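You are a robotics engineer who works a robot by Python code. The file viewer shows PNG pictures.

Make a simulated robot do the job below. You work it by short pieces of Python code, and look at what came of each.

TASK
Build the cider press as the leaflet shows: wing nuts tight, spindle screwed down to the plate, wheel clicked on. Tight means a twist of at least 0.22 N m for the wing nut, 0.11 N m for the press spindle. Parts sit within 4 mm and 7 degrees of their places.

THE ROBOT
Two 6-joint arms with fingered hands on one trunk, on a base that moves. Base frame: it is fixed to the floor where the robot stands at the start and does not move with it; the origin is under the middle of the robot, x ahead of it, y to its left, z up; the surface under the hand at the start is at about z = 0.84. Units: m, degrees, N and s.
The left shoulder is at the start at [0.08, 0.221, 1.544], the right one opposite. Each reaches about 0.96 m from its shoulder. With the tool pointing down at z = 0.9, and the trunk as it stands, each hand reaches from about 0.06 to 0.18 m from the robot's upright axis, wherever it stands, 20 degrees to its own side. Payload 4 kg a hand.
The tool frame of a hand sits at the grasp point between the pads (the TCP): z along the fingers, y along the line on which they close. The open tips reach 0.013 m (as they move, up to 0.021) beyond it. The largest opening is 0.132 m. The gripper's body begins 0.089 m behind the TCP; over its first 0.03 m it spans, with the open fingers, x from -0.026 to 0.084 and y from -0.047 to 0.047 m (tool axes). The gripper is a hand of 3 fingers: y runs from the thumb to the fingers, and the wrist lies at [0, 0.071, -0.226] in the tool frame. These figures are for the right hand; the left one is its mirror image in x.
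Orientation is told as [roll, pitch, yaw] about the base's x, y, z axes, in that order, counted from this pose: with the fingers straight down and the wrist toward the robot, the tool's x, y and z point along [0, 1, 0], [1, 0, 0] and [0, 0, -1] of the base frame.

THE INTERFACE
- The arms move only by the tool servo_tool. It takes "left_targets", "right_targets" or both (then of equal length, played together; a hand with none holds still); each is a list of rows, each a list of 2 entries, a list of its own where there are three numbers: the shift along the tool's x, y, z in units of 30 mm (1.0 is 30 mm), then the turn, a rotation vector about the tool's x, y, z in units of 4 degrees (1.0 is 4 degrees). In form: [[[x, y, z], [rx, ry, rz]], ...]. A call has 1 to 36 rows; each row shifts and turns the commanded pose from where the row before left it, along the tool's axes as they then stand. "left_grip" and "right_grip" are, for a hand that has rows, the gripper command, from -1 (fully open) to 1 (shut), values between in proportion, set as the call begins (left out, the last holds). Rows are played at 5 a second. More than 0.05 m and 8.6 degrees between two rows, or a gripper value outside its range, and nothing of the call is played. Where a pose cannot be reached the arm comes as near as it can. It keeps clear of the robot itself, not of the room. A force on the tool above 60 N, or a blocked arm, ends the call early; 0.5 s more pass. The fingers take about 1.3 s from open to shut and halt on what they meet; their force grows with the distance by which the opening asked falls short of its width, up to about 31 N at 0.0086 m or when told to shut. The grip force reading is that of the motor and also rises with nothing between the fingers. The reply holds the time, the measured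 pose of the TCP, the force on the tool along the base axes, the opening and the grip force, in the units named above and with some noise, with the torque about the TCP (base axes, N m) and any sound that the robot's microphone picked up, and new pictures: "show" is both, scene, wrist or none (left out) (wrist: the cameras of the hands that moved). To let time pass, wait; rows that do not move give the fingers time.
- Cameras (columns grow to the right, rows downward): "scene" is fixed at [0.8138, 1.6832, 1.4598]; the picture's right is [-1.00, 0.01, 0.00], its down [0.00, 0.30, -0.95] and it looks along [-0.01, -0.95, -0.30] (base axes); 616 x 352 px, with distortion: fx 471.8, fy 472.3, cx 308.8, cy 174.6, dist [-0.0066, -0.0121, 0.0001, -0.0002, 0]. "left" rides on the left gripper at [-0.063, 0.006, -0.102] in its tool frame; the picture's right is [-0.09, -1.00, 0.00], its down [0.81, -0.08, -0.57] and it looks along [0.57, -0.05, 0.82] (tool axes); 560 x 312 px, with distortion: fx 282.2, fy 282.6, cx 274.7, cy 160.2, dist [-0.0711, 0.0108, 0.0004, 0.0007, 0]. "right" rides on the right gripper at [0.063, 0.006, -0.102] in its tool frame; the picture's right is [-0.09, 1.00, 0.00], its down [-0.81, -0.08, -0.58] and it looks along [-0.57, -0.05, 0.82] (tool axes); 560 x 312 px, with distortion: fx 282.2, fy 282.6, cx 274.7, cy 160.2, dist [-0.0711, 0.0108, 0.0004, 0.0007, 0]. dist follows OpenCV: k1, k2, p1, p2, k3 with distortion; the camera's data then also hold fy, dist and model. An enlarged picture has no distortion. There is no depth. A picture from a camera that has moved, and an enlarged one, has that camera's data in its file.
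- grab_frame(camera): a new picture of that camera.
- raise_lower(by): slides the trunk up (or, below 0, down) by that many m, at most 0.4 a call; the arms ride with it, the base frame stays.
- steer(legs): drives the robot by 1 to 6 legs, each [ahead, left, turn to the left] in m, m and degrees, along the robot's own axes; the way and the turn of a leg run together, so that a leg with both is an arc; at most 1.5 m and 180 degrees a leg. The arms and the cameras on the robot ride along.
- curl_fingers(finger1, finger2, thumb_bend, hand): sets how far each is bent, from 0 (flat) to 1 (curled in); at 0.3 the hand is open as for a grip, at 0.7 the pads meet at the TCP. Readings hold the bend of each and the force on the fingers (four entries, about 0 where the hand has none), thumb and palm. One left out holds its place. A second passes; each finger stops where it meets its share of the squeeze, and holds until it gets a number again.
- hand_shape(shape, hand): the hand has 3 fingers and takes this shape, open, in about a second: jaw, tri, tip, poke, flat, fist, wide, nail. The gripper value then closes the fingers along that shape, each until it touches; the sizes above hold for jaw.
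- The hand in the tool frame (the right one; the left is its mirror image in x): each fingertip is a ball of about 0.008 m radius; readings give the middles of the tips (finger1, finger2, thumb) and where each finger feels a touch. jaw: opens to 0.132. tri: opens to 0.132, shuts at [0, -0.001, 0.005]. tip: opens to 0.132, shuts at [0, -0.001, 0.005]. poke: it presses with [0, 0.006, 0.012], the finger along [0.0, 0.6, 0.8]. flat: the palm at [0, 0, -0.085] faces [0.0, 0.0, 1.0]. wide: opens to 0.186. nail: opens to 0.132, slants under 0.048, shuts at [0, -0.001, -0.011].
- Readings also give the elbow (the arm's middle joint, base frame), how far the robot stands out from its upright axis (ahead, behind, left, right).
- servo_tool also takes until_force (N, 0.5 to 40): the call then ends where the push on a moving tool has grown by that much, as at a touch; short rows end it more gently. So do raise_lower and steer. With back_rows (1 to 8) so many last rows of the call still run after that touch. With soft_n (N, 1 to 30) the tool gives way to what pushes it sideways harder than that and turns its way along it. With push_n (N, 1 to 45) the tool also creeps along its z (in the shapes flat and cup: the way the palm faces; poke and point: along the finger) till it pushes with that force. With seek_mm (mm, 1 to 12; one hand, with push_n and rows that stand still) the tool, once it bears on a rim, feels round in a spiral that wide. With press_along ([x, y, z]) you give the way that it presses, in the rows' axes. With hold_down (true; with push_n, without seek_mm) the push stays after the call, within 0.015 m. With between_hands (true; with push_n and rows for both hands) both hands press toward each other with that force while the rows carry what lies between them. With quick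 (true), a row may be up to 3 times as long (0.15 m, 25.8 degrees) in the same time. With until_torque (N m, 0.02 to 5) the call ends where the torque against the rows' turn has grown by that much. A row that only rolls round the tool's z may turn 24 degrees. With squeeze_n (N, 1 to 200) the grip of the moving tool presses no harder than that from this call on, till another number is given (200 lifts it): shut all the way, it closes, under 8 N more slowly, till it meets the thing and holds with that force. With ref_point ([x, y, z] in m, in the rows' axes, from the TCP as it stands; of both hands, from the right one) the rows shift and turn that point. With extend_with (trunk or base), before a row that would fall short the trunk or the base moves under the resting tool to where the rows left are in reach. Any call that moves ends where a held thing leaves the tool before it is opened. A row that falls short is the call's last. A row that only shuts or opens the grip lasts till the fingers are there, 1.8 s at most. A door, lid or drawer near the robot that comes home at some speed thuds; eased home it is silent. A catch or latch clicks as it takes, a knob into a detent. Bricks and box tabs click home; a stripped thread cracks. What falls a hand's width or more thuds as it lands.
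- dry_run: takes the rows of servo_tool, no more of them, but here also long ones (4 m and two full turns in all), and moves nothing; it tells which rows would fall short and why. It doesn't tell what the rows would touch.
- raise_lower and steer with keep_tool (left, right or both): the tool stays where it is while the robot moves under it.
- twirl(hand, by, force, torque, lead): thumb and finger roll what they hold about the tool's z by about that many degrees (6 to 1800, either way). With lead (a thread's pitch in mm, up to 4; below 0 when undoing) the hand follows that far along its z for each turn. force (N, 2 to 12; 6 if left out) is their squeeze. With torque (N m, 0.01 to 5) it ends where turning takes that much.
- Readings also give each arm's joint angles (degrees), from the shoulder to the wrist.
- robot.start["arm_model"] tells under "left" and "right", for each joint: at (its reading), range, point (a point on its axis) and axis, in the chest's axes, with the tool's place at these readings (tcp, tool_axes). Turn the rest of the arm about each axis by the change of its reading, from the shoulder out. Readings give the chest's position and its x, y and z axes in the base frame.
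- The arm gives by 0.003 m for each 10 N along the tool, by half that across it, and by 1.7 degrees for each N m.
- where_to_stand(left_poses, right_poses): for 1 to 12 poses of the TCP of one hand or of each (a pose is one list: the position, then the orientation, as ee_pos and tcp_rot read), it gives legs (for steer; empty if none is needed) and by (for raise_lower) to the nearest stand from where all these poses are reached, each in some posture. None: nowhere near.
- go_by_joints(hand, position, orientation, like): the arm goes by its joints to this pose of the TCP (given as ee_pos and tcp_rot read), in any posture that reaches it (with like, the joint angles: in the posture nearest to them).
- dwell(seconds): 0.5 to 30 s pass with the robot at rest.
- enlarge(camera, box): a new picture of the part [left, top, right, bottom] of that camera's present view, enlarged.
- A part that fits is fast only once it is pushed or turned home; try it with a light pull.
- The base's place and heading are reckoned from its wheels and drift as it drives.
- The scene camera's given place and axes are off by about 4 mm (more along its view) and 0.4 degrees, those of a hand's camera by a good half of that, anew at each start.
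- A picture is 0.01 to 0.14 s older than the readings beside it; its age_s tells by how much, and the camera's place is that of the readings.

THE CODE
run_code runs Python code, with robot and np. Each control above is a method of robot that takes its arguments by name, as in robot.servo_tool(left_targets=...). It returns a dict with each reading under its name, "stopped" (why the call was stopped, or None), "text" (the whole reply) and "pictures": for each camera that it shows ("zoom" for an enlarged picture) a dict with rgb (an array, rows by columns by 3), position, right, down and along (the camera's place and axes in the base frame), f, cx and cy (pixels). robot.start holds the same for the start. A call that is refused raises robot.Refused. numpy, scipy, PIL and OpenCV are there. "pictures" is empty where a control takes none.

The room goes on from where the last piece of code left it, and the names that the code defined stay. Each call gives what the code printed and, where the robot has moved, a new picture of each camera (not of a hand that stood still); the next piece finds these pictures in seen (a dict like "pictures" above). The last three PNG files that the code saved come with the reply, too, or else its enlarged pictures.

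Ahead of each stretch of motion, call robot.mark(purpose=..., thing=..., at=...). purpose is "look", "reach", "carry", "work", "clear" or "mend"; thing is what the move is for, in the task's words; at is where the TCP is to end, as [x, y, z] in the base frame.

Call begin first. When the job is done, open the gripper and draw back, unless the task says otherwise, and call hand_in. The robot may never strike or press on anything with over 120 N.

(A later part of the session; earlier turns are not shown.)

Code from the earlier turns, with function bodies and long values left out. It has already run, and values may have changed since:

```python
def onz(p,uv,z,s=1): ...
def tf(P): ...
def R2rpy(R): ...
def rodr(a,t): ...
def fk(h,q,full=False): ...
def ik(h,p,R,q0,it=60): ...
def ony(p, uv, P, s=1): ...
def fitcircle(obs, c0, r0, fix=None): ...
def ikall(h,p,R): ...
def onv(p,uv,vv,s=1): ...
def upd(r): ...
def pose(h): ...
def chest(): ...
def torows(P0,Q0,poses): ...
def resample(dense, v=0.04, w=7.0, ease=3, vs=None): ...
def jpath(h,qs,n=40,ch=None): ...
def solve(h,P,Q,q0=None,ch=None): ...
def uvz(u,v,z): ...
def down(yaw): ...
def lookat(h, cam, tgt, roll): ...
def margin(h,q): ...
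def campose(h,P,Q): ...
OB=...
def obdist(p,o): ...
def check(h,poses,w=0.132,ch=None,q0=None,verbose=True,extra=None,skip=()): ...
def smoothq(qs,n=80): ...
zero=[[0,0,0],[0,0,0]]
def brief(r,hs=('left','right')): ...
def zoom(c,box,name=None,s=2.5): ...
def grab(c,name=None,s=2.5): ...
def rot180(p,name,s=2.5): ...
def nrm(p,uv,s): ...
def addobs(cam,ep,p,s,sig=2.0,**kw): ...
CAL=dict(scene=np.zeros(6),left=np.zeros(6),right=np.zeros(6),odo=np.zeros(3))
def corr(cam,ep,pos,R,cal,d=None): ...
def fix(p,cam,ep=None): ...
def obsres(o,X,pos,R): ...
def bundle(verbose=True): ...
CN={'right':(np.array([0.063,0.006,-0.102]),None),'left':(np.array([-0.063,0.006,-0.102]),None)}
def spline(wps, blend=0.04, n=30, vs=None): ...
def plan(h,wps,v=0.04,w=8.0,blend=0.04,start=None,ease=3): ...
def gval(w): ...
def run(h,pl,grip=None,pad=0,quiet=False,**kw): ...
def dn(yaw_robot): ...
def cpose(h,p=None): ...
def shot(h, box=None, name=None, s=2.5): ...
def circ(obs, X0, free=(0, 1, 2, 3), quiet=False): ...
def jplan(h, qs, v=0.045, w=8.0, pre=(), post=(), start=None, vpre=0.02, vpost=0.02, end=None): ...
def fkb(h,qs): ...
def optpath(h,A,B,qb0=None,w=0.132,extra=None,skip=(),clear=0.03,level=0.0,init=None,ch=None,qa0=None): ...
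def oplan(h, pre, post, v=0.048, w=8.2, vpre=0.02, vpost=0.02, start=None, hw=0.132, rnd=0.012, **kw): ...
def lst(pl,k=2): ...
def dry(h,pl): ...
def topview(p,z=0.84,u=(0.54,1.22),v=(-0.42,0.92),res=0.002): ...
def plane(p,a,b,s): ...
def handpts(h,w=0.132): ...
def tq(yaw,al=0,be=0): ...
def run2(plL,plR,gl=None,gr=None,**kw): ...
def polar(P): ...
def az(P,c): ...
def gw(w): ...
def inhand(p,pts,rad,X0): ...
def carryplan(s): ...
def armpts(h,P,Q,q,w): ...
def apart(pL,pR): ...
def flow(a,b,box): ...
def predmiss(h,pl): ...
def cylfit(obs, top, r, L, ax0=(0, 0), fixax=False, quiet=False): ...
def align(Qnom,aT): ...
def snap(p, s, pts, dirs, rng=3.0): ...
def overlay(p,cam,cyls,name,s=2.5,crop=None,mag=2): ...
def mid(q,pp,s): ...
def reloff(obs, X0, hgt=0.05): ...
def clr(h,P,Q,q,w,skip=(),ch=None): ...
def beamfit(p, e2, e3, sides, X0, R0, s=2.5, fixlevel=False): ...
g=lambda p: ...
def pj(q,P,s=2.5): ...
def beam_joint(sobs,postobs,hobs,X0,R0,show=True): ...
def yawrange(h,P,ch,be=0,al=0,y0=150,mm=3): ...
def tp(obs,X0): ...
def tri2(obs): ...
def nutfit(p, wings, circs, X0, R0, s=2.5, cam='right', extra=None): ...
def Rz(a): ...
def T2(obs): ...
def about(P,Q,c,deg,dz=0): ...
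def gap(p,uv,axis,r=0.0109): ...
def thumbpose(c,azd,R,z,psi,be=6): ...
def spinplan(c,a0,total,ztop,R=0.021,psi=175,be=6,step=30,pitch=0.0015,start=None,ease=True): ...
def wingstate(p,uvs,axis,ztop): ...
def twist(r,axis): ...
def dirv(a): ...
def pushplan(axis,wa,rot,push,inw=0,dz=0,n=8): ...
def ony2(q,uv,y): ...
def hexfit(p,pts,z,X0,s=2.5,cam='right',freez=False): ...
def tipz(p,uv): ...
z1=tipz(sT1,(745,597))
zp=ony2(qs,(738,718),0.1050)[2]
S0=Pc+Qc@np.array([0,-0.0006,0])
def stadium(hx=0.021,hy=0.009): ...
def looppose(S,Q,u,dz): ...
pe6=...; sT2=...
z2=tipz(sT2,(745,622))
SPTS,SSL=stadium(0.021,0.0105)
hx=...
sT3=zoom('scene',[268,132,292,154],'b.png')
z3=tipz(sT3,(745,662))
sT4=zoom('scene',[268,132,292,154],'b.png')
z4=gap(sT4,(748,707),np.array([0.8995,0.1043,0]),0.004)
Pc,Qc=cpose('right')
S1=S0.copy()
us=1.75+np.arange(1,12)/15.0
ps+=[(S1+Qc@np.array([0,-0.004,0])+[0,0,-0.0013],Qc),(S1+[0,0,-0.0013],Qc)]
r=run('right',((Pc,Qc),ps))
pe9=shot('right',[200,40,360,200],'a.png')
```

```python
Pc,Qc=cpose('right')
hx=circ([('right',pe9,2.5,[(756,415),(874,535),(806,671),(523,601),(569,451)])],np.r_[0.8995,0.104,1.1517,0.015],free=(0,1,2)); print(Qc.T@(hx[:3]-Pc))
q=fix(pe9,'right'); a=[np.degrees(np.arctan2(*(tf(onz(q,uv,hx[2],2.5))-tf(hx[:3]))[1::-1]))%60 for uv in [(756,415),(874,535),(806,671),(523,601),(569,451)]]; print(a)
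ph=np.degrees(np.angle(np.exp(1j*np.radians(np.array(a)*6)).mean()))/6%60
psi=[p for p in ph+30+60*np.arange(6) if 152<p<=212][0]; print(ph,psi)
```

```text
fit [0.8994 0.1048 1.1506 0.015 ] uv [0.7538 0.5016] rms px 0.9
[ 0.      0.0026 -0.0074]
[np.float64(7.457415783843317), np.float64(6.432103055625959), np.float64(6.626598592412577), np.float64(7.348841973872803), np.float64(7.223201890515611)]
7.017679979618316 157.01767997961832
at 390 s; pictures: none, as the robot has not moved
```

```python
rr=robot.grab_frame(camera='scene'); print([k for k in rr.keys()])
SA=Pc+Qc@np.array([0,0.0001,0.005])
ps=[about(Pc+[0,0,0.0012*f],Qc,SA,30.3*f) for f in(0.12,0.35,0.6,0.82,0.95,1.0)]
check('right',ps,w=0.04)
if dry('right',((Pc,Qc),ps)):
    robot.mark(purpose='work',thing='press spindle',at=[float(x) for x in ps[-1][0]])
    r=run('right',((Pc,Qc),[(Pc,Qc)]+ps),grip=gval(0.038))
    M0=[r['right_moment'][2]]
    r=upd(robot.servo_tool(right_targets=[zero]*6,right_grip=1,squeeze_n=20)); brief(r,('right',))
    print(r['right_fingertips'],r['right_finger forces'],r.get('right_touch'),r.get('right_mean force'))
    pe10=shot('right',[200,40,360,200],'a.png')
```

```text
['stopped', 'text', 'taken', 'pictures']
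right 6 rows; ik err 0.0001 margin 7 jump 7 q [ -48.   24.    0.   93.  -10.  -80. -165.] [('beamP', (0.028, 5)), ('nutR', (0.053, 5)), ('nutL', (0.063, 5)), ('postR', (0.068, 5)), ('pegS', (0.077, 0))]
dry: ['every row is in reach']
t 392.1 stopped None
  right uv [0.7555 0.5009 1.1457] xyz [0.9006, 0.1033, 1.1457] rot [0.3, -2.2, -176.2] F [1.0, -0.4, 0.2] M [-0.02, -0.02, 0.01] w 0.0386 gf 0.1 q [-48.1, 23.4, 0.0, 93.9, -10.8, -80.9, -164.7]
   ["right joints allow a turn about the tool's z of: [80.0, 0.0]"]
   cam-pose [0.9004 0.1029 1.1459] miss mm [-1.  -0.9  1.7] deg [-0.07  0.17 -0.19]
t 394.2 stopped None
  right uv [0.7568 0.5002 1.1449] xyz [0.9014, 0.1021, 1.1449] rot [0.3, -2.4, -176.3] F [1.3, -2.8, 0.6] M [0.0, 0.04, 0.0] w 0.0232 gf 19.6 q [-48.1, 23.5, 0.0, 93.7, -10.8, -80.9, -164.6]
   ["right joints allow a turn about the tool's z of: [80.0, 0.0]"]
[[0.0119, 0.0177, 0.005], [-0.0126, 0.0181, 0.0055], [-0.0006, -0.0196, 0.003]] [9.4, 9.5, 0.0, 0.0, 19.0, 0.0] [[0.0078, 0.0134, 0.0056], [-0.009, 0.0142, 0.0047], [-0.0012, -0.0139, 0.0025]] [0.14, -0.75, -0.08]
at 394 s; pictures: scene, right, a.png
```

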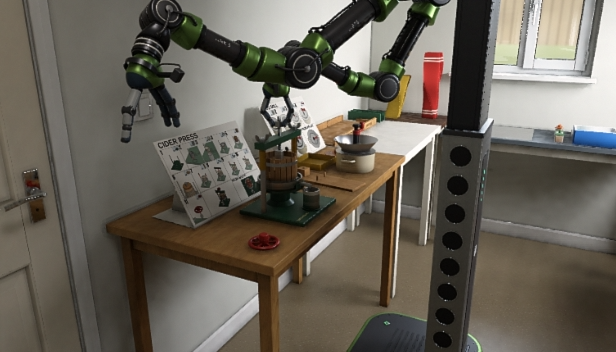

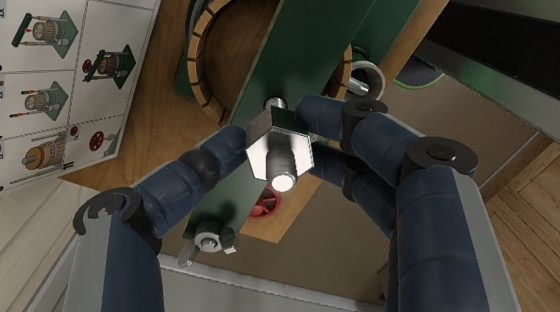

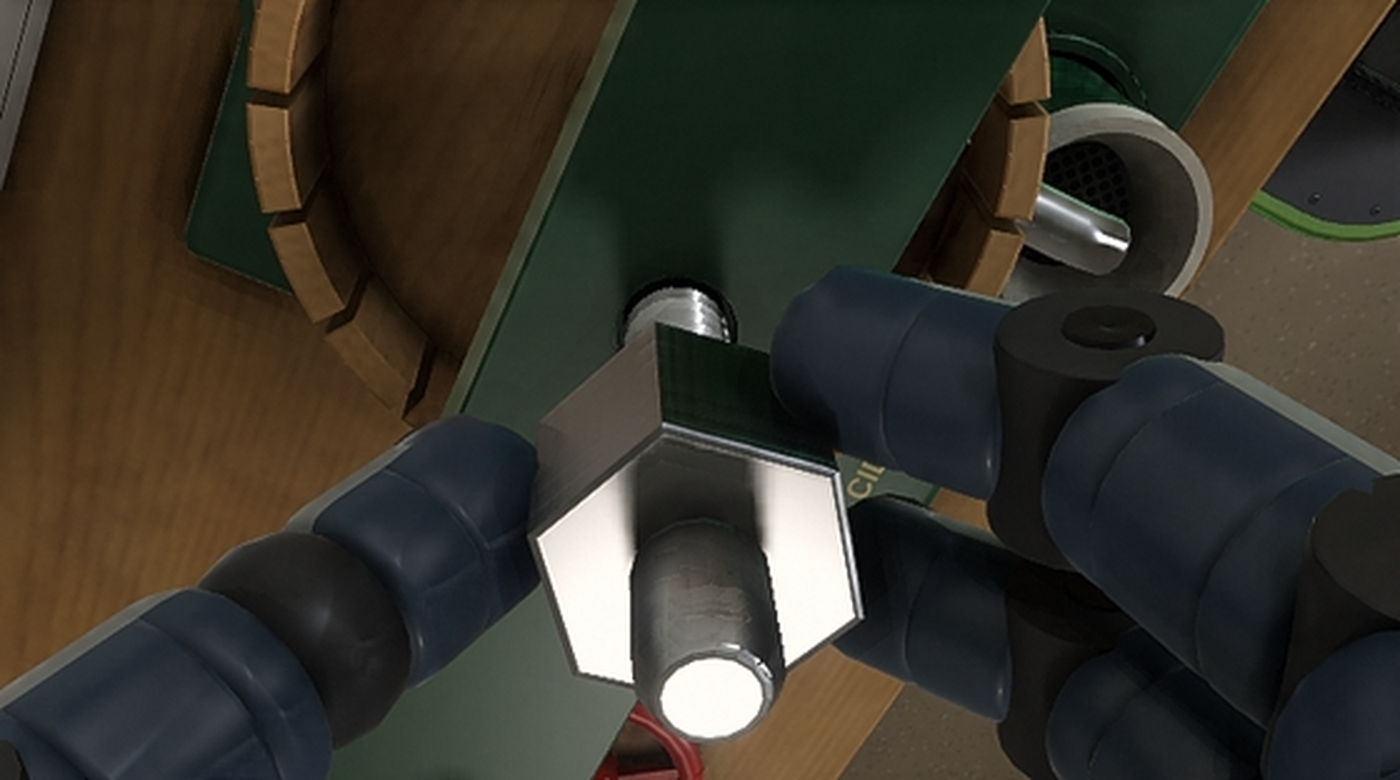

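```python
Pc,Qc=cpose('right')
SA=Pc+Qc@np.array([-0.0008,0.0,0.005])+np.array([0,-0.0003,0])
angs=np.arange(1,29)*2.5
ps=[about(Pc+[0,-0.0003,0],Qc,SA,-a,-0.003*a/360) for a in angs]
dry('right',((Pc,Qc),ps))
r=run('right',((Pc,Qc),ps),until_torque=0.15)
print(r['right_fingertips'],r['right_finger forces'],r.get('right_touch'))
pe11=shot('right',[200,40,360,200],'a.png')
sT6=zoom('scene',[268,132,292,154],'b.png')
```

```text
dry: ['every row is in reach']
t 395.9 stopped stopped in row 5 (right hand): the torque grew by the amount asked; the commanded pose is now the measured one
  right uv [0.7567 0.4998 1.1448] xyz [0.9011, 0.1018, 1.1448] rot [0.4, -2.4, 175.5] F [0.2, -2.5, 0.2] M [-0.02, 0.02, 0.11] w 0.0232 gf 20.1 q [-49.0, 24.0, 0.0, 92.9, -16.2, -82.6, -156.6]
   ["right joints allow a turn about the tool's z of: [70.0, -10.0]", 'stopped in row 5 (right hand): the torque grew by the amount asked; the commanded pose is now the measured one']
   cam-pose [0.9012 0.1023 1.1452] miss mm [ 1.4 -0.1  0.6] deg [-0.03  0.06 61.84]
[[0.0119, 0.0177, 0.005], [-0.0126, 0.0181, 0.0055], [-0.0006, -0.0196, 0.003]] [10.8, 9.0, 0.0, 0.1, 19.3, 0.0] [[0.0075, 0.0127, 0.0047], [-0.0087, 0.0139, 0.0043], [-0.0005, -0.0131, 0.0026]]
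at 396 s; pictures: scene, right, a.png, b.png
```

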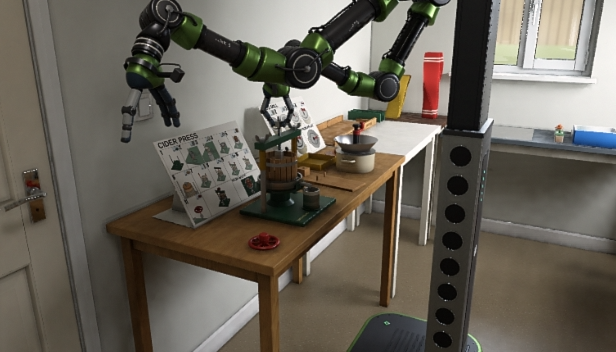

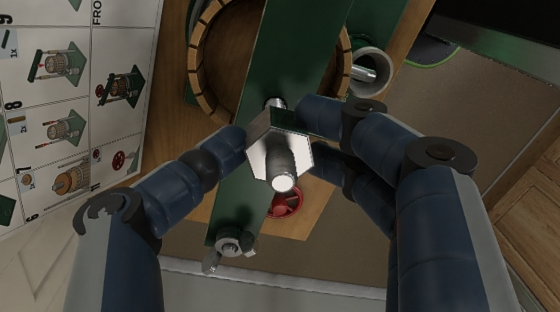

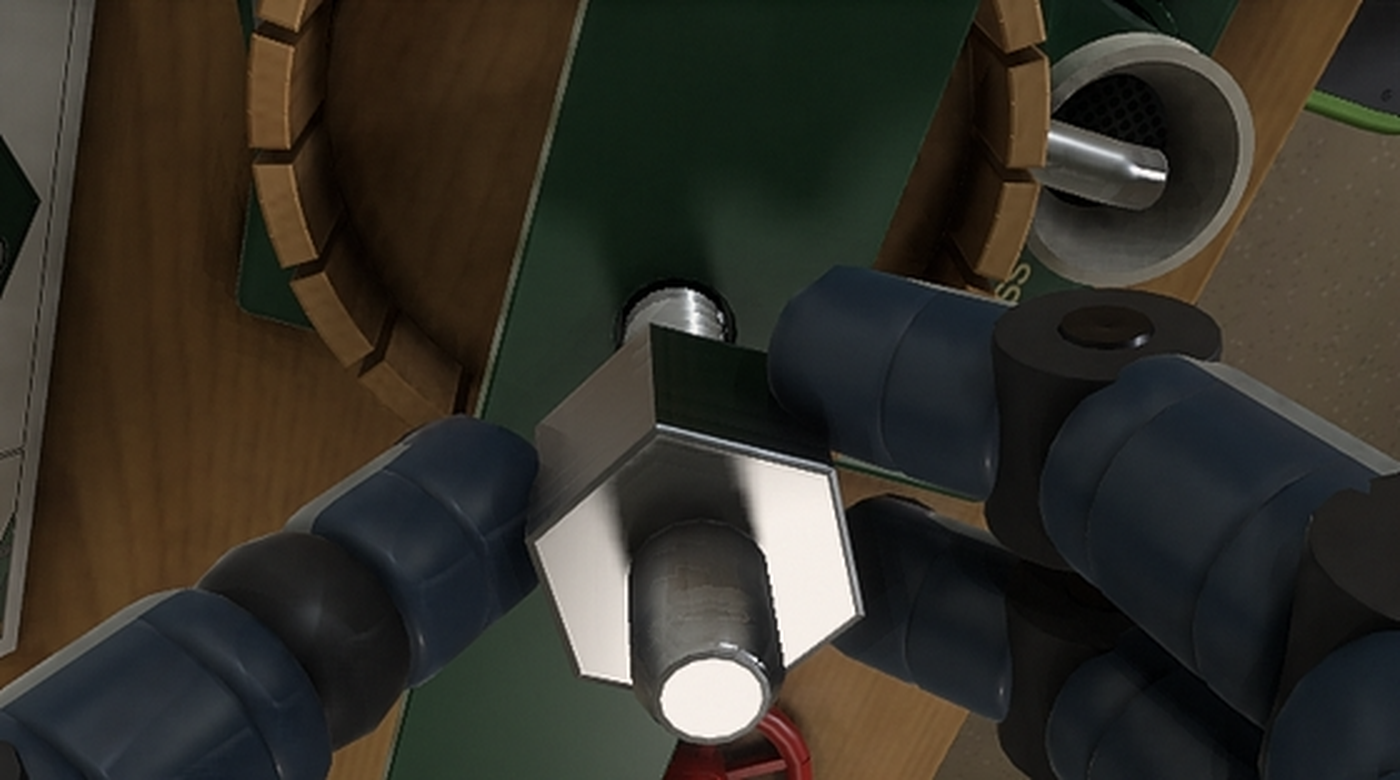

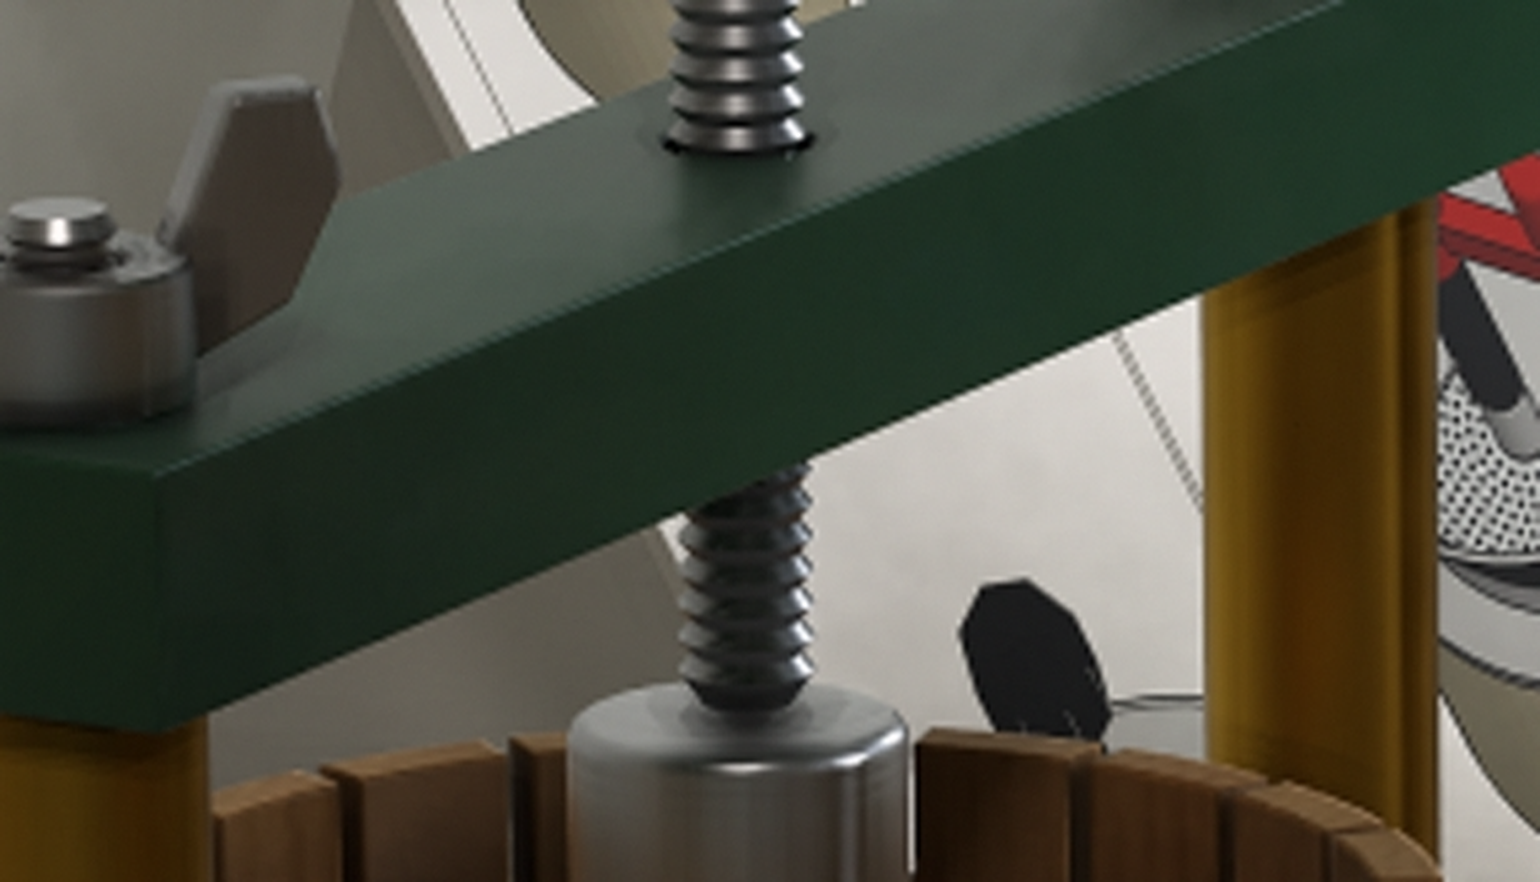

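```python
Pc,Qc=cpose('right')
ps=[about(Pc,Qc,SA,-a,0) for a in (1.5,3,4.5,6,7)]
r=run('right',((Pc,Qc),ps),until_torque=0.13,pad=1)
Ms=[r['right_moment'][2]]; Fs=[r['right_contact_force']]
for i in range(4):
    r=upd(robot.dwell(seconds=0.5)); Ms.append(r['right_moment'][2]); Fs.append(r['right_contact_force'])
print(Ms,np.mean(Ms),np.mean(Fs,0),[l for l in r['text'].split('\n') if 'sound' in l.lower()])
pe12=shot('right',[200,40,360,200],'a.png')
```

```text
t 398.4 stopped None
  right uv [0.7552 0.4997 1.1448] xyz [0.8998, 0.1024, 1.1448] rot [0.3, -2.3, 168.8] F [2.1, -0.9, -0.3] M [-0.01, 0.04, 0.17] w 0.023 gf 19.7 q [-49.6, 24.4, 0.0, 92.2, -20.2, -84.3, -150.1]
   ["right joints allow a turn about the tool's z of: [60.0, -20.0]"]
   cam-pose [0.8998 0.1019 1.1447] miss mm [-1.4 -0.2 -0.5] deg [ 0.08 -0.12  0.2 ]
[0.17, 0.19, 0.19, 0.15, 0.19] 0.17800000000000002 [ 1.84 -1.1   0.04] []
at 400 s; pictures: scene, right, a.png
```

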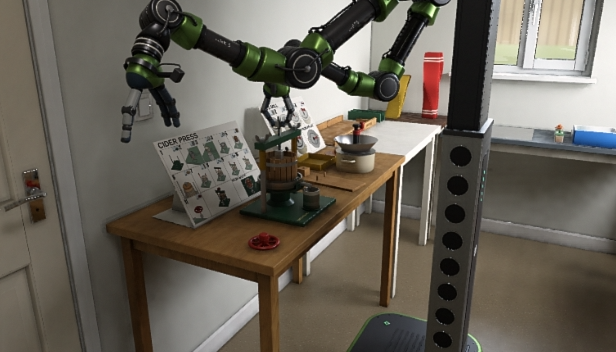

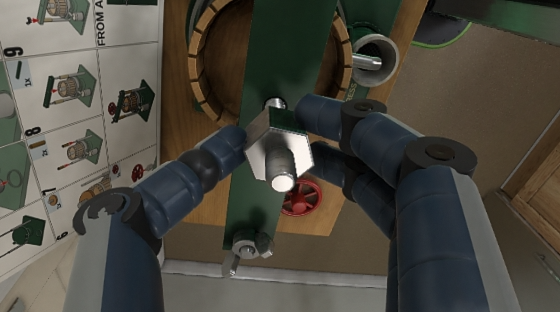

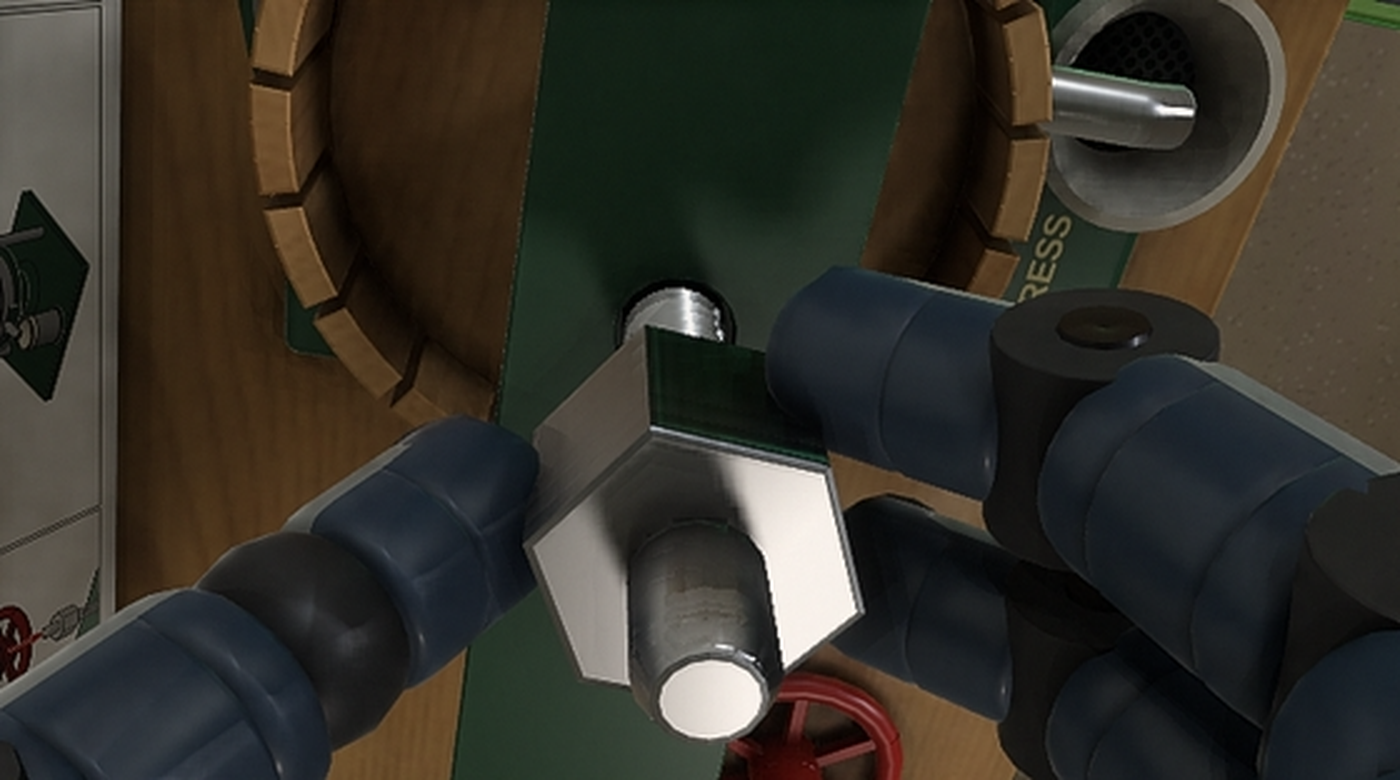

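```python
sW=zoom('scene',[243,228,285,254],'a.png')
sLf=zoom('scene',[185,180,240,226],'b.png')
pw=shot('right',[268,170,338,225],'c.png')
print(CAL)
```

```text
{'scene': array([-0.0008,  0.0017,  0.0006, -0.0024,  0.0013, -0.0019]), 'left': array([ 0.0015, -0.0001, -0.0014, -0.0029,  0.0004,  0.0031]), 'right': array([ 0.0008, -0.0012,  0.0002, -0.0004, -0.0008, -0.0016]), 'odo': array([-0.0045, -0.0032, -0.0009])}
at 400 s; pictures: a.png, b.png, c.png
```

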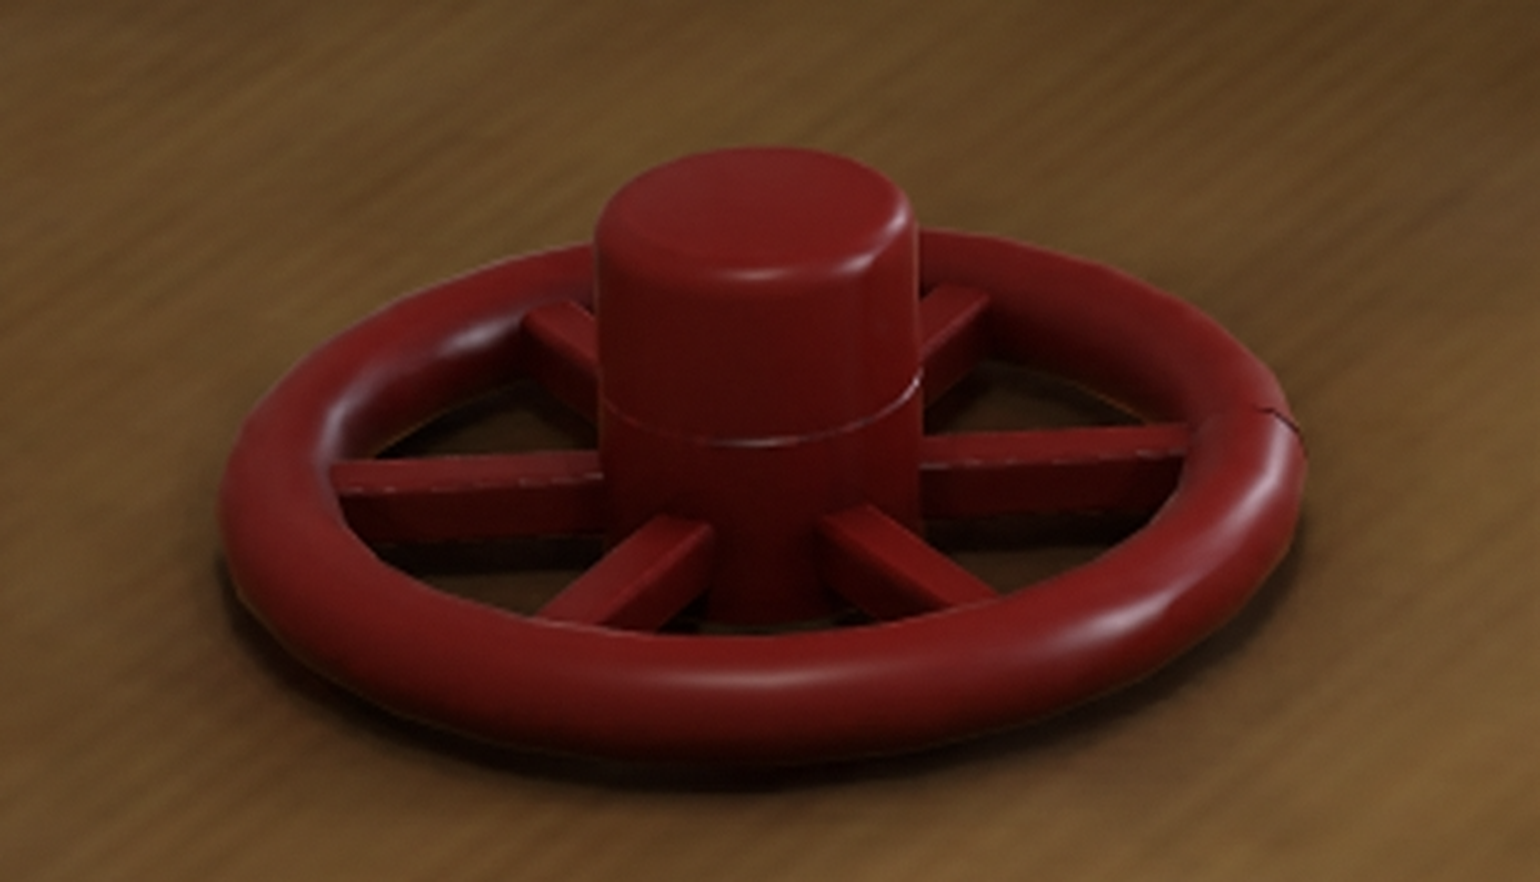

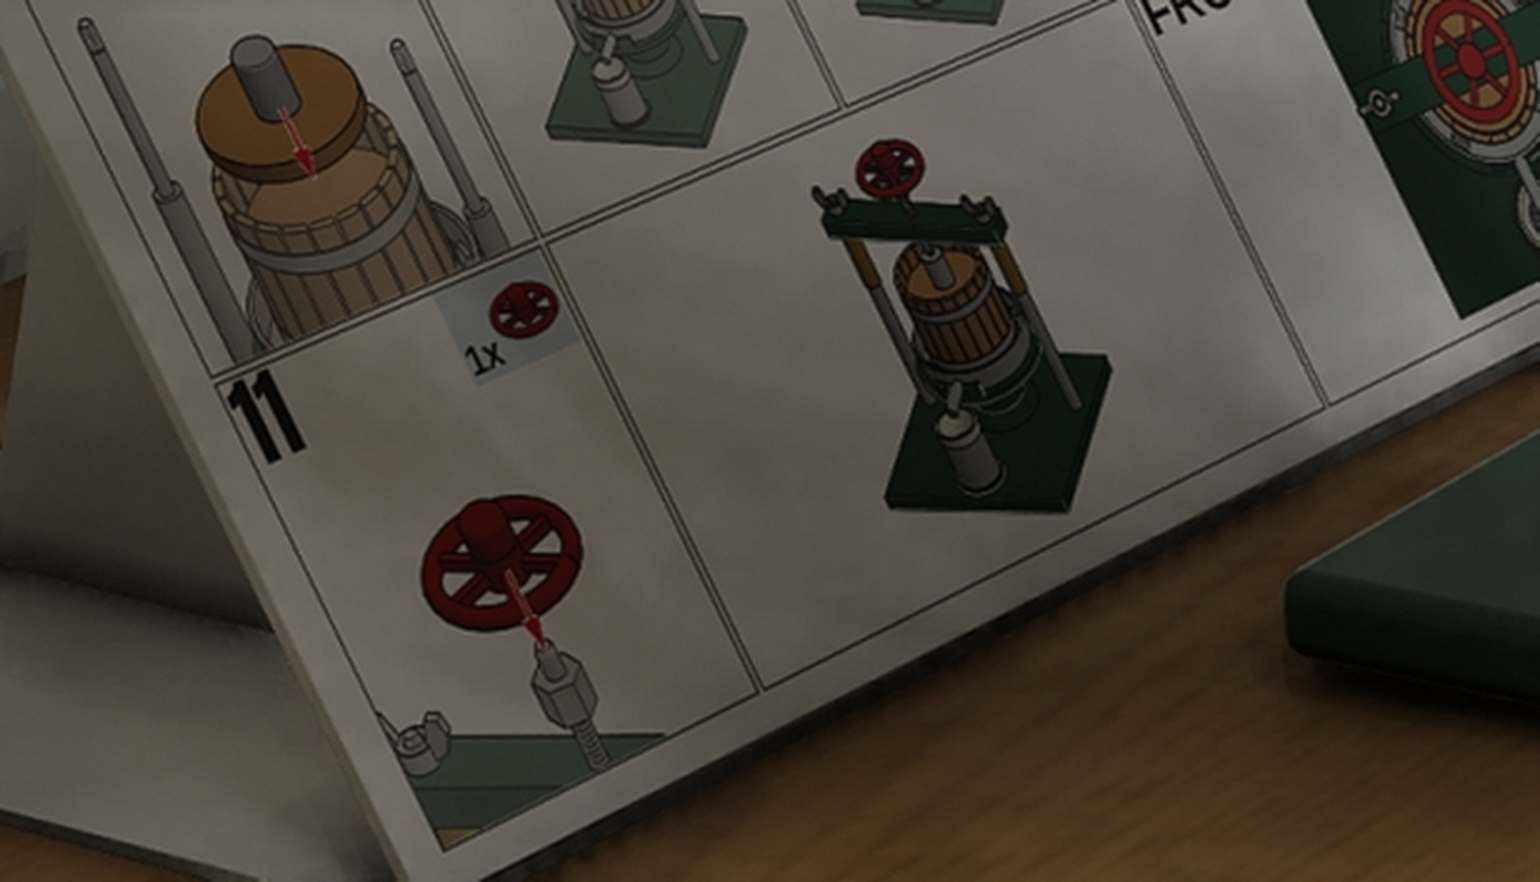

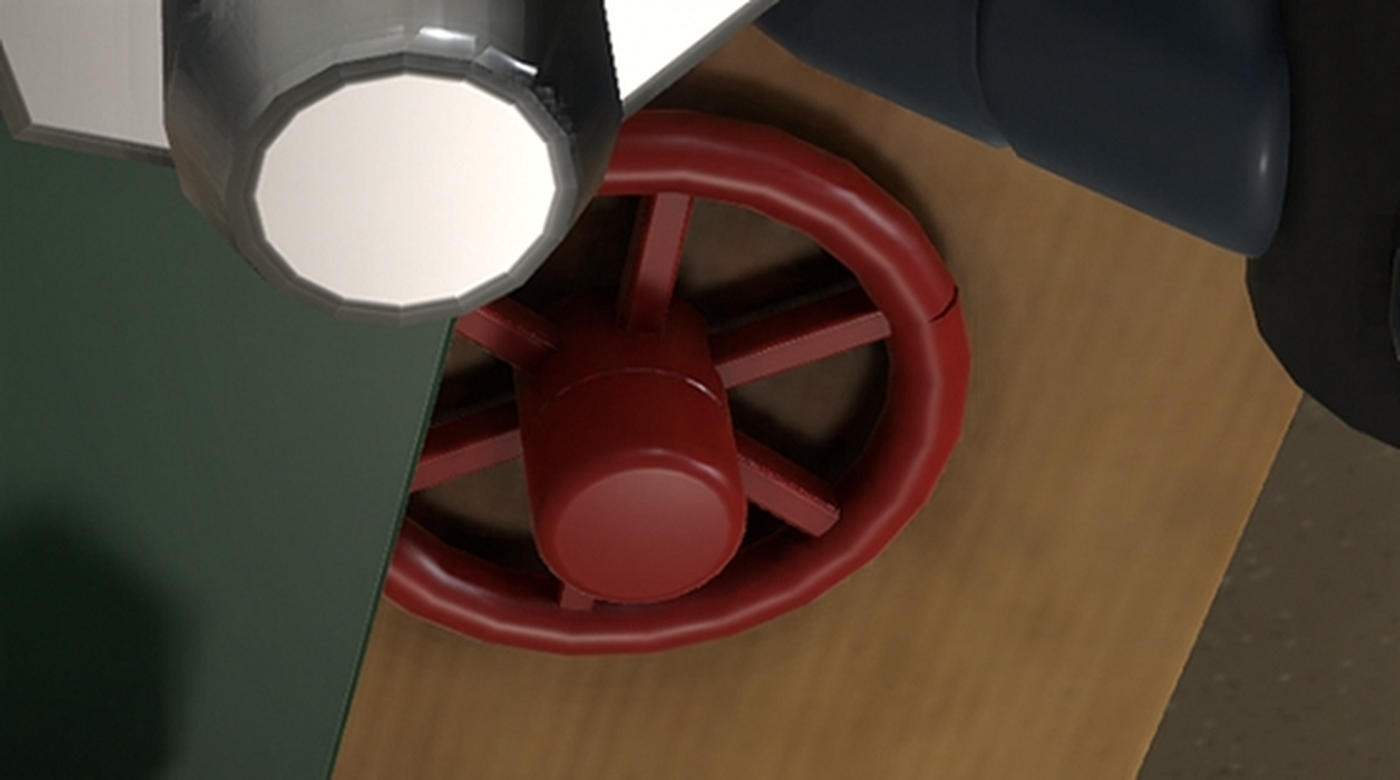

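```python
wt,e=T2([('right',pw,(643,533)),('scene',sW,(755,207))]); print(wt,tf(wt),e)
qs=fix(sW,'scene'); print('hub width',np.linalg.norm(ony2(qs,(596,300),wt[1])-ony2(qs,(919,300),wt[1])),'spoke top',ony2(qs,(600,463),wt[1]),'bottom',ony2(qs,(765,626),wt[1]+0.014))
OB['spin']=('cyl',0.754,0.5015,0.016,1.167)
Pc,Qc=cpose('right'); PL,QL=cpose('left')
xT=np.r_[Qc[:2,0],0]
Ppark=uvz(0.655,0.215,1.225)
best=None
for al in(-25,-15,15,25):
    Qp=tq(165,al,0); cam=Ppark+Qp@CN['right'][0]; R=Qp@CN['right'][1]; d=R.T@(np.r_[0.8995,0.104,1.17]-cam); q,e=solve('right',Ppark,Qp)
    print(al,(282*d[:2]/d[2]+[275,160]).round(0),q.round(0),round(e,4))
```

```text
[0.9328 0.4074 0.8735] [0.6462 0.7865 0.8735] [0.0006 0.0006]
hub width 0.02801311560327923 spoke top [0.9475 0.4074 0.8492] bottom [0.9322 0.4214 0.8405]
-25 [282. 508.] [ -43.    6.    0.  130.  -53. -115. -165.] 0.0107
-15 [282. 424.] [ -39.    3.    0.  136.  -44. -115. -160.] 0.0
15 [278. 265.] [ -21.   -9.    0.  147.  -13.  -99. -145.] 0.017
25 [276. 226.] [ -13.  -15.    0.  147.   -1.  -90. -143.] 0.0314
at 400 s; pictures: none, as the robot has not moved
```

```python
for uvp,psi,al in(((0.69,0.19,1.17),168,10),((0.68,0.21,1.15),165,10),((0.70,0.17,1.18),170,10),((0.67,0.22,1.13),163,8)):
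    Ppark=uvz(*uvp); Qp=tq(psi,al,0); cam=Ppark+Qp@CN['right'][0]; R=Qp@CN['right'][1]; q,e=solve('right',Ppark,Qp)
    print(uvp,[(282*d[:2]/d[2]+[275,160]).round(0).tolist() for d in (R.T@(np.r_[0.8995,0.104,z]-cam) for z in(1.15,1.21))],q.round(0),round(e,4))
```

```text
(0.69, 0.19, 1.17) [[299.0, 319.0], [303.0, 378.0]] [ -16.  -10.    0.  139.  -11.  -89. -152.] 0.0
(0.68, 0.21, 1.15) [[301.0, 333.0], [306.0, 400.0]] [ -22.  -12.    0.  137.  -16.  -87. -144.] 0.0001
(0.7, 0.17, 1.18) [[301.0, 314.0], [305.0, 370.0]] [ -11.   -8.    0.  139.   -6.  -91. -158.] 0.0
(0.67, 0.22, 1.13) [[302.0, 363.0], [307.0, 441.0]] [ -27.  -14.    0.  135.  -21.  -86. -139.] 0.0
at 400 s; pictures: none, as the robot has not moved
```

```python
Pc,Qc=cpose('right'); PL,QL=cpose('left')
Ppark=uvz(0.69,0.19,1.20); Qpark=tq(172,0,0)
plR=plan('right',[(Pc+xT*0.006+[0,0,0.012],Qc),(Pc+xT*0.045+[0,0,0.04],Qc),(Ppark,Qpark)],v=[0.012,0.022,0.04],blend=0.02,start=(Pc,Qc))
plR=(plR[0],[plR[0]]*2+plR[1])
check('right',plR[1],w=0.06); lst(plR,2); okR=dry('right',plR)
WH=np.array([0.9331,0.4058,0.8725])
QW=tq(-100,0,-1.5)
gW=WH+[0,0,-0.0095]-QW@np.array([0,0.0005,0.005])
plL=oplan('left',[],[(gW+[0,0,0.07],QW),(gW+[0,0,0.035],QW)],hw=0.12,skip=['wall','leaf2','wheel','handle'],vpost=0.018,start=(PL,QL),clear=0.04)
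check('left',plL[1],w=0.12,skip=['wheel']); lst(plL,2); okL=dry('left',(plL[0],plL[1]+[(gW,QW)]))
print(apart(plL[1],plR[1]))
ch=chest(); print(yawrange('left',np.r_[0.8995,0.104,1.205],ch,be=-1.5,y0=-150),yawrange('left',np.r_[0.8995,0.104,1.175],ch,be=-1.5,y0=-150))
```

```text
right 15 rows; ik err 0.0001 margin 8 jump 6 q [ -22.   -3.    0.  139.  -19. -100. -159.] [('spin', (0.013, 3)), ('beamP', (0.032, 1)), ('nutR', (0.047, 7)), ('postR', (0.058, 6)), ('nutL', (0.073, 1))]
    [0.755 0.499 1.145] [   0.   -2. -164.]
    [0.756 0.498 1.148] [   0.   -2. -164.]
    [0.761 0.48  1.167] [   0.   -2. -164.]
    [0.761 0.434 1.186] [   0.   -2. -166.]
    [0.741 0.364 1.19 ] [   0.   -2. -172.]
    [0.721 0.295 1.194] [   0.   -1. -179.]
    [0.7   0.225 1.198] [  0.  -0. 175.]
    [0.69 0.19 1.2 ] [  0.   0. 172.]
    [0.69 0.19 1.2 ] [  0.   0. 172.]
dry: ['every row is in reach']
left 15 rows; ik err 0.0001 margin 28 jump 7 q [  34.   -6.    0.   91.  -31.  -59. -124.] [('table', (0.047, 14)), ('beamP', (0.079, 14)), ('nutL', (0.079, 13)), ('base', (0.084, 14)), ('postL', (0.095, 14))]
    [0.699 1.121 1.237] [  0.  -0. -83.]
    [0.69  1.064 1.186] [  0.  -1. -85.]
    [0.68  0.996 1.124] [ -0.  -1. -89.]
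    [0.67  0.928 1.064] [ -0.  -1. -92.]
    [0.659 0.859 1.003] [ -0.  -1. -96.]
    [0.65  0.801 0.951] [ -0.  -1. -99.]
    [0.647 0.786 0.92 ] [   0.   -1. -100.]
    [0.647 0.786 0.903] [   0.   -1. -100.]
    [0.647 0.786 0.903] [   0.   -1. -100.]
dry: ['every row is in reach']
apart [0.2  0.19 0.18 0.18 0.19 0.2  0.21 0.22 0.23 0.24 0.25 0.26 0.28 0.29 0.29]
None
[(np.int64(-130), [-13.0, 9.0, 0.0, 127.0, -37.0, -111.0, -138.0]), (np.int64(-170), [-8.0, 5.0, 0.0, 132.0, -11.0, -99.0, -168.0])] [(np.int64(-120), [-14.0, 7.0, 0.0, 122.0, -40.0, -112.0, -127.0]), (np.int64(-170), [-8.0, 2.0, 0.0, 129.0, -11.0, -94.0, -167.0])]
at 400 s; pictures: scene
```

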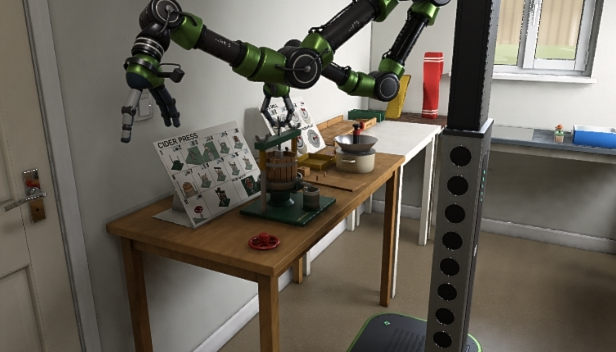

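```python
s,ps=plR
robot.mark(purpose='clear',thing='press spindle',at=[float(x) for x in ps[5][0]])
r=run('right',(s,[s]+ps[:6]),grip=gval(0.06),quiet=True); print(r['stopped'],r['right_contact_force'],r['right_width'])
robot.mark(purpose='reach',thing='wheel',at=[float(x) for x in gW])
r=run2(plL,(ps[5],ps[6:]),gl=gw(0.046),squeeze_n=20)
print(r['left_fingertips'])
pw1=shot('left',[190,40,380,200],'a.png')
sq=zoom('scene',[245,112,315,160],'b.png')
```

```text
None [-0.9, -0.8, 0.2] 0.0595
t 407.5 stopped None
  left uv [0.6471 0.786  0.9037] xyz [0.9334, 0.4066, 0.9037] rot [-0.2, -1.1, -126.8] F [0.4, -0.4, -0.7] M [-0.01, 0.02, 0.01] w 0.046 gf 0.0 q [34.6, -6.5, 0.0, 90.7, -31.5, -59.1, -123.9]
  right uv [0.6884 0.1921 1.1996] xyz [0.7006, -0.1414, 1.1996] rot [0.1, 0.0, 144.6] F [0.3, 1.3, 0.0] M [-0.01, -0.02, -0.01] w 0.0596 gf 0.1 q [-23.6, -3.3, 0.0, 140.0, -20.3, -100.4, -158.5]
   ["left joints allow a turn about the tool's z of: [30.0, -100.0]", "right joints allow a turn about the tool's z of: [30.0, -10.0]"]
   miss left [-0.1  1.1  0.4]
   miss right [-0.3  2.6  0.2]
[[-0.0122, 0.0307, 0.0044], [0.0119, 0.031, 0.0047], [-0.0004, -0.0321, 0.0042]]
at 407 s; pictures: scene, right, left, a.png, b.png
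```

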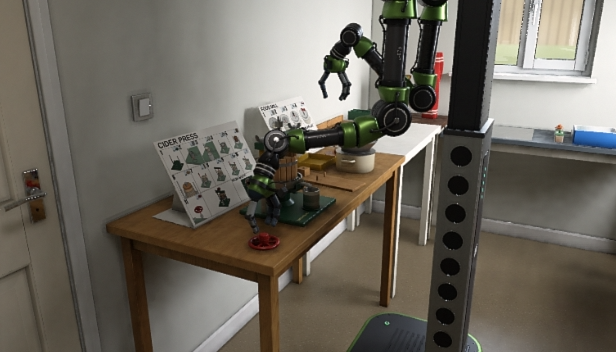

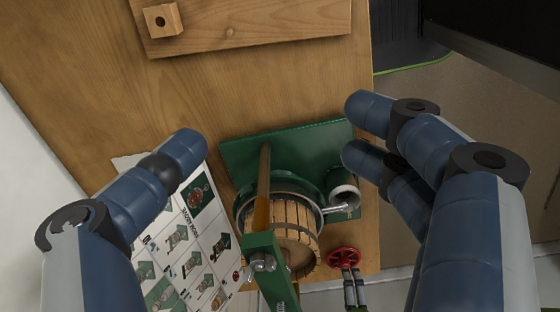

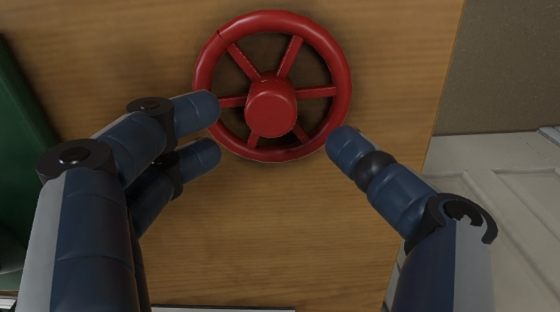

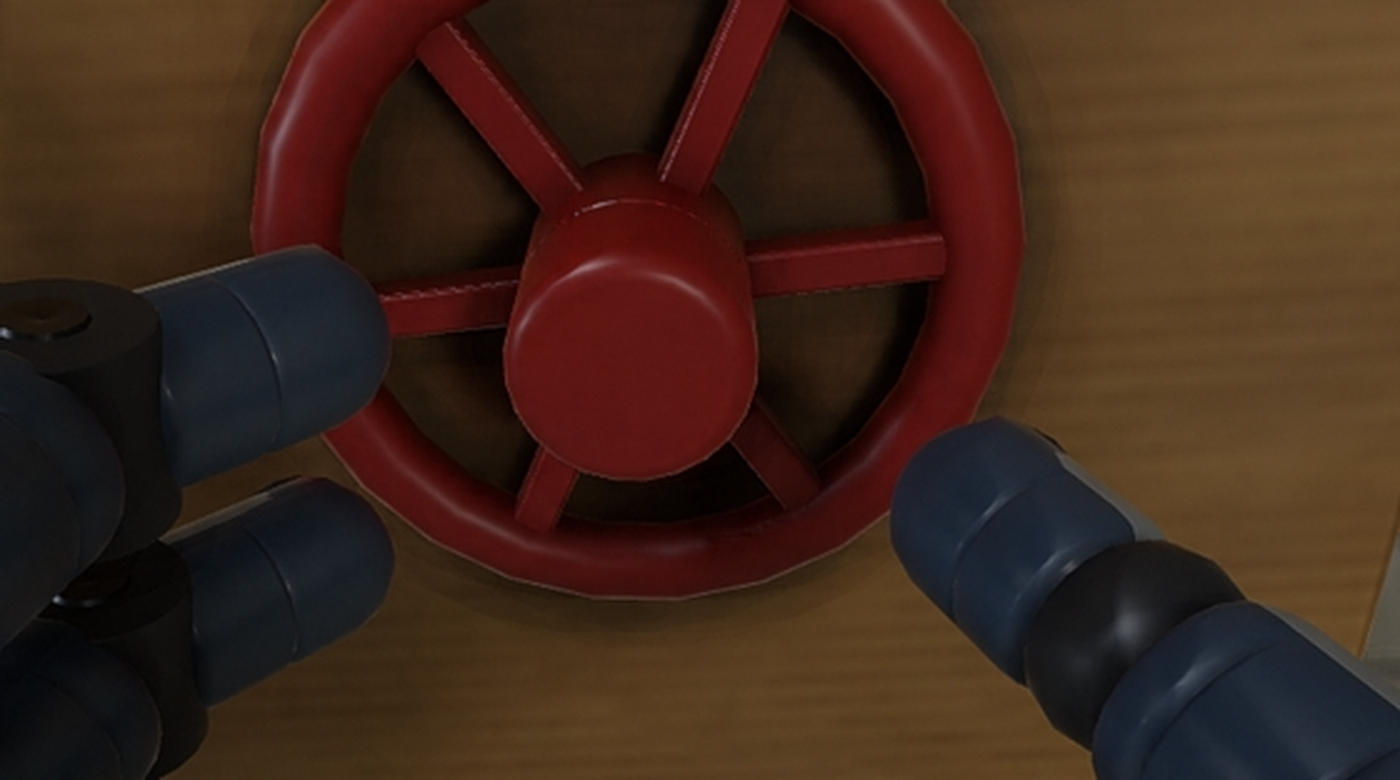

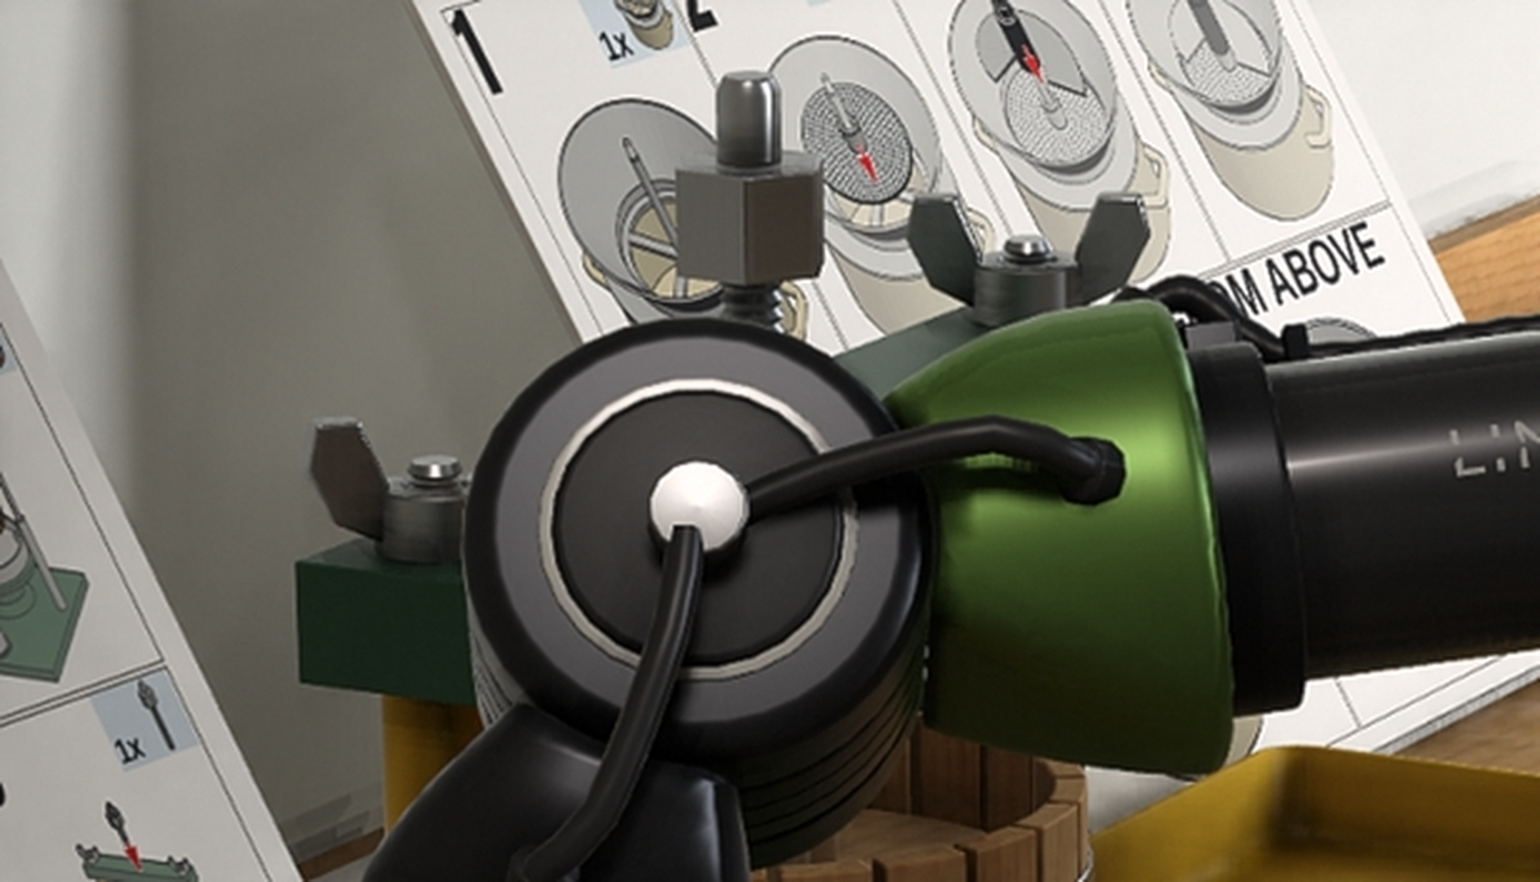

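```python
Xw=circ([('left',pw1,2.5,[(503,360),(759,360),(630,481),(540,442),(722,445),(580,472),(685,470)])],np.r_[WH[:2],0.8705,0.0138],free=(0,1,3))
Xs=circ([('left',pw1,2.5,[(575,214),(600,203),(635,200),(680,210),(700,222)])],np.r_[WH[:2],0.8565,0.014],free=(0,1))
Xr=circ([('left',pw1,2.5,[(251,225),(1026,235),(640,600),(480,570),(830,550),(275,85),(985,60)])],np.r_[WH[:2],0.8455,0.0475],free=(0,1,3))
PL,QL=cpose('left')
cW=(Xw[:2]+Xr[:2])/2
QW=tq(-100,0,-1.0)
gW=np.r_[cW,0.8725-0.0095]-QW@np.array([0,0.0015,0.005]); print(((gW-PL)*1000).round(1))
robot.mark(purpose='reach',thing='wheel',at=[float(x) for x in gW])
r=run('left',plan('left',[(gW,QW)],v=0.012,start=(PL,QL)))
r=upd(robot.servo_tool(left_targets=[zero]*7,left_grip=1,squeeze_n=20)); brief(r,('left',))
print(r['left_fingertips'],r['left_finger forces'],r.get('left_touch'))
pw2=shot('left',[170,10,390,200],'a.png')
sW2=zoom('scene',[238,218,290,256],'b.png')
```

```text
fit [0.9348 0.4051 0.8705 0.0141] uv [0.649  0.7853] rms px 1.1
fit [0.9344 0.405  0.8565 0.014 ] uv [0.6486 0.7851] rms px 0.6
fit [0.9353 0.4047 0.8455 0.0484] uv [0.6496 0.7852] rms px 2.1
[  2.6  -1.3 -35.4]
t 408.8 stopped None
  left uv [0.6505 0.7855 0.8684] xyz [0.9362, 0.4046, 0.8684] rot [0.5, -1.2, -127.2] F [0.9, 0.5, -0.9] M [0.03, -0.03, -0.02] w 0.046 gf 0.0 q [34.5, -4.9, 0.0, 82.9, -33.1, -53.4, -120.2]
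   ["left joints allow a turn about the tool's z of: [30.0, -310.0]"]
   cam-pose [0.9359 0.4042 0.8679] miss mm [-0.1 -2.  -0.1] deg [-0.53 -0.17 -0.3 ]
t 411.4 stopped None
  left uv [0.6501 0.7852 0.8683] xyz [0.9357, 0.4045, 0.8683] rot [0.4, -1.2, -127.3] F [-1.0, 1.1, 1.2] M [-0.01, 0.04, 0.0] w 0.0187 gf 16.8 q [34.5, -4.9, 0.0, 82.9, -33.1, -53.4, -120.2]
   ["left joints allow a turn about the tool's z of: [30.0, -310.0]"]
[[-0.0113, 0.0191, 0.0049], [0.0114, 0.0148, 0.0052], [-0.0001, -0.0171, 0.0037]] [9.5, 6.1, 0.0, 0.0, 15.4, 0.0] [[-0.0104, 0.0137, 0.0063], [0.007, 0.0113, 0.0044], [-0.0001, -0.0106, 0.0041]]
at 411 s; pictures: scene, left, a.png, b.png
```

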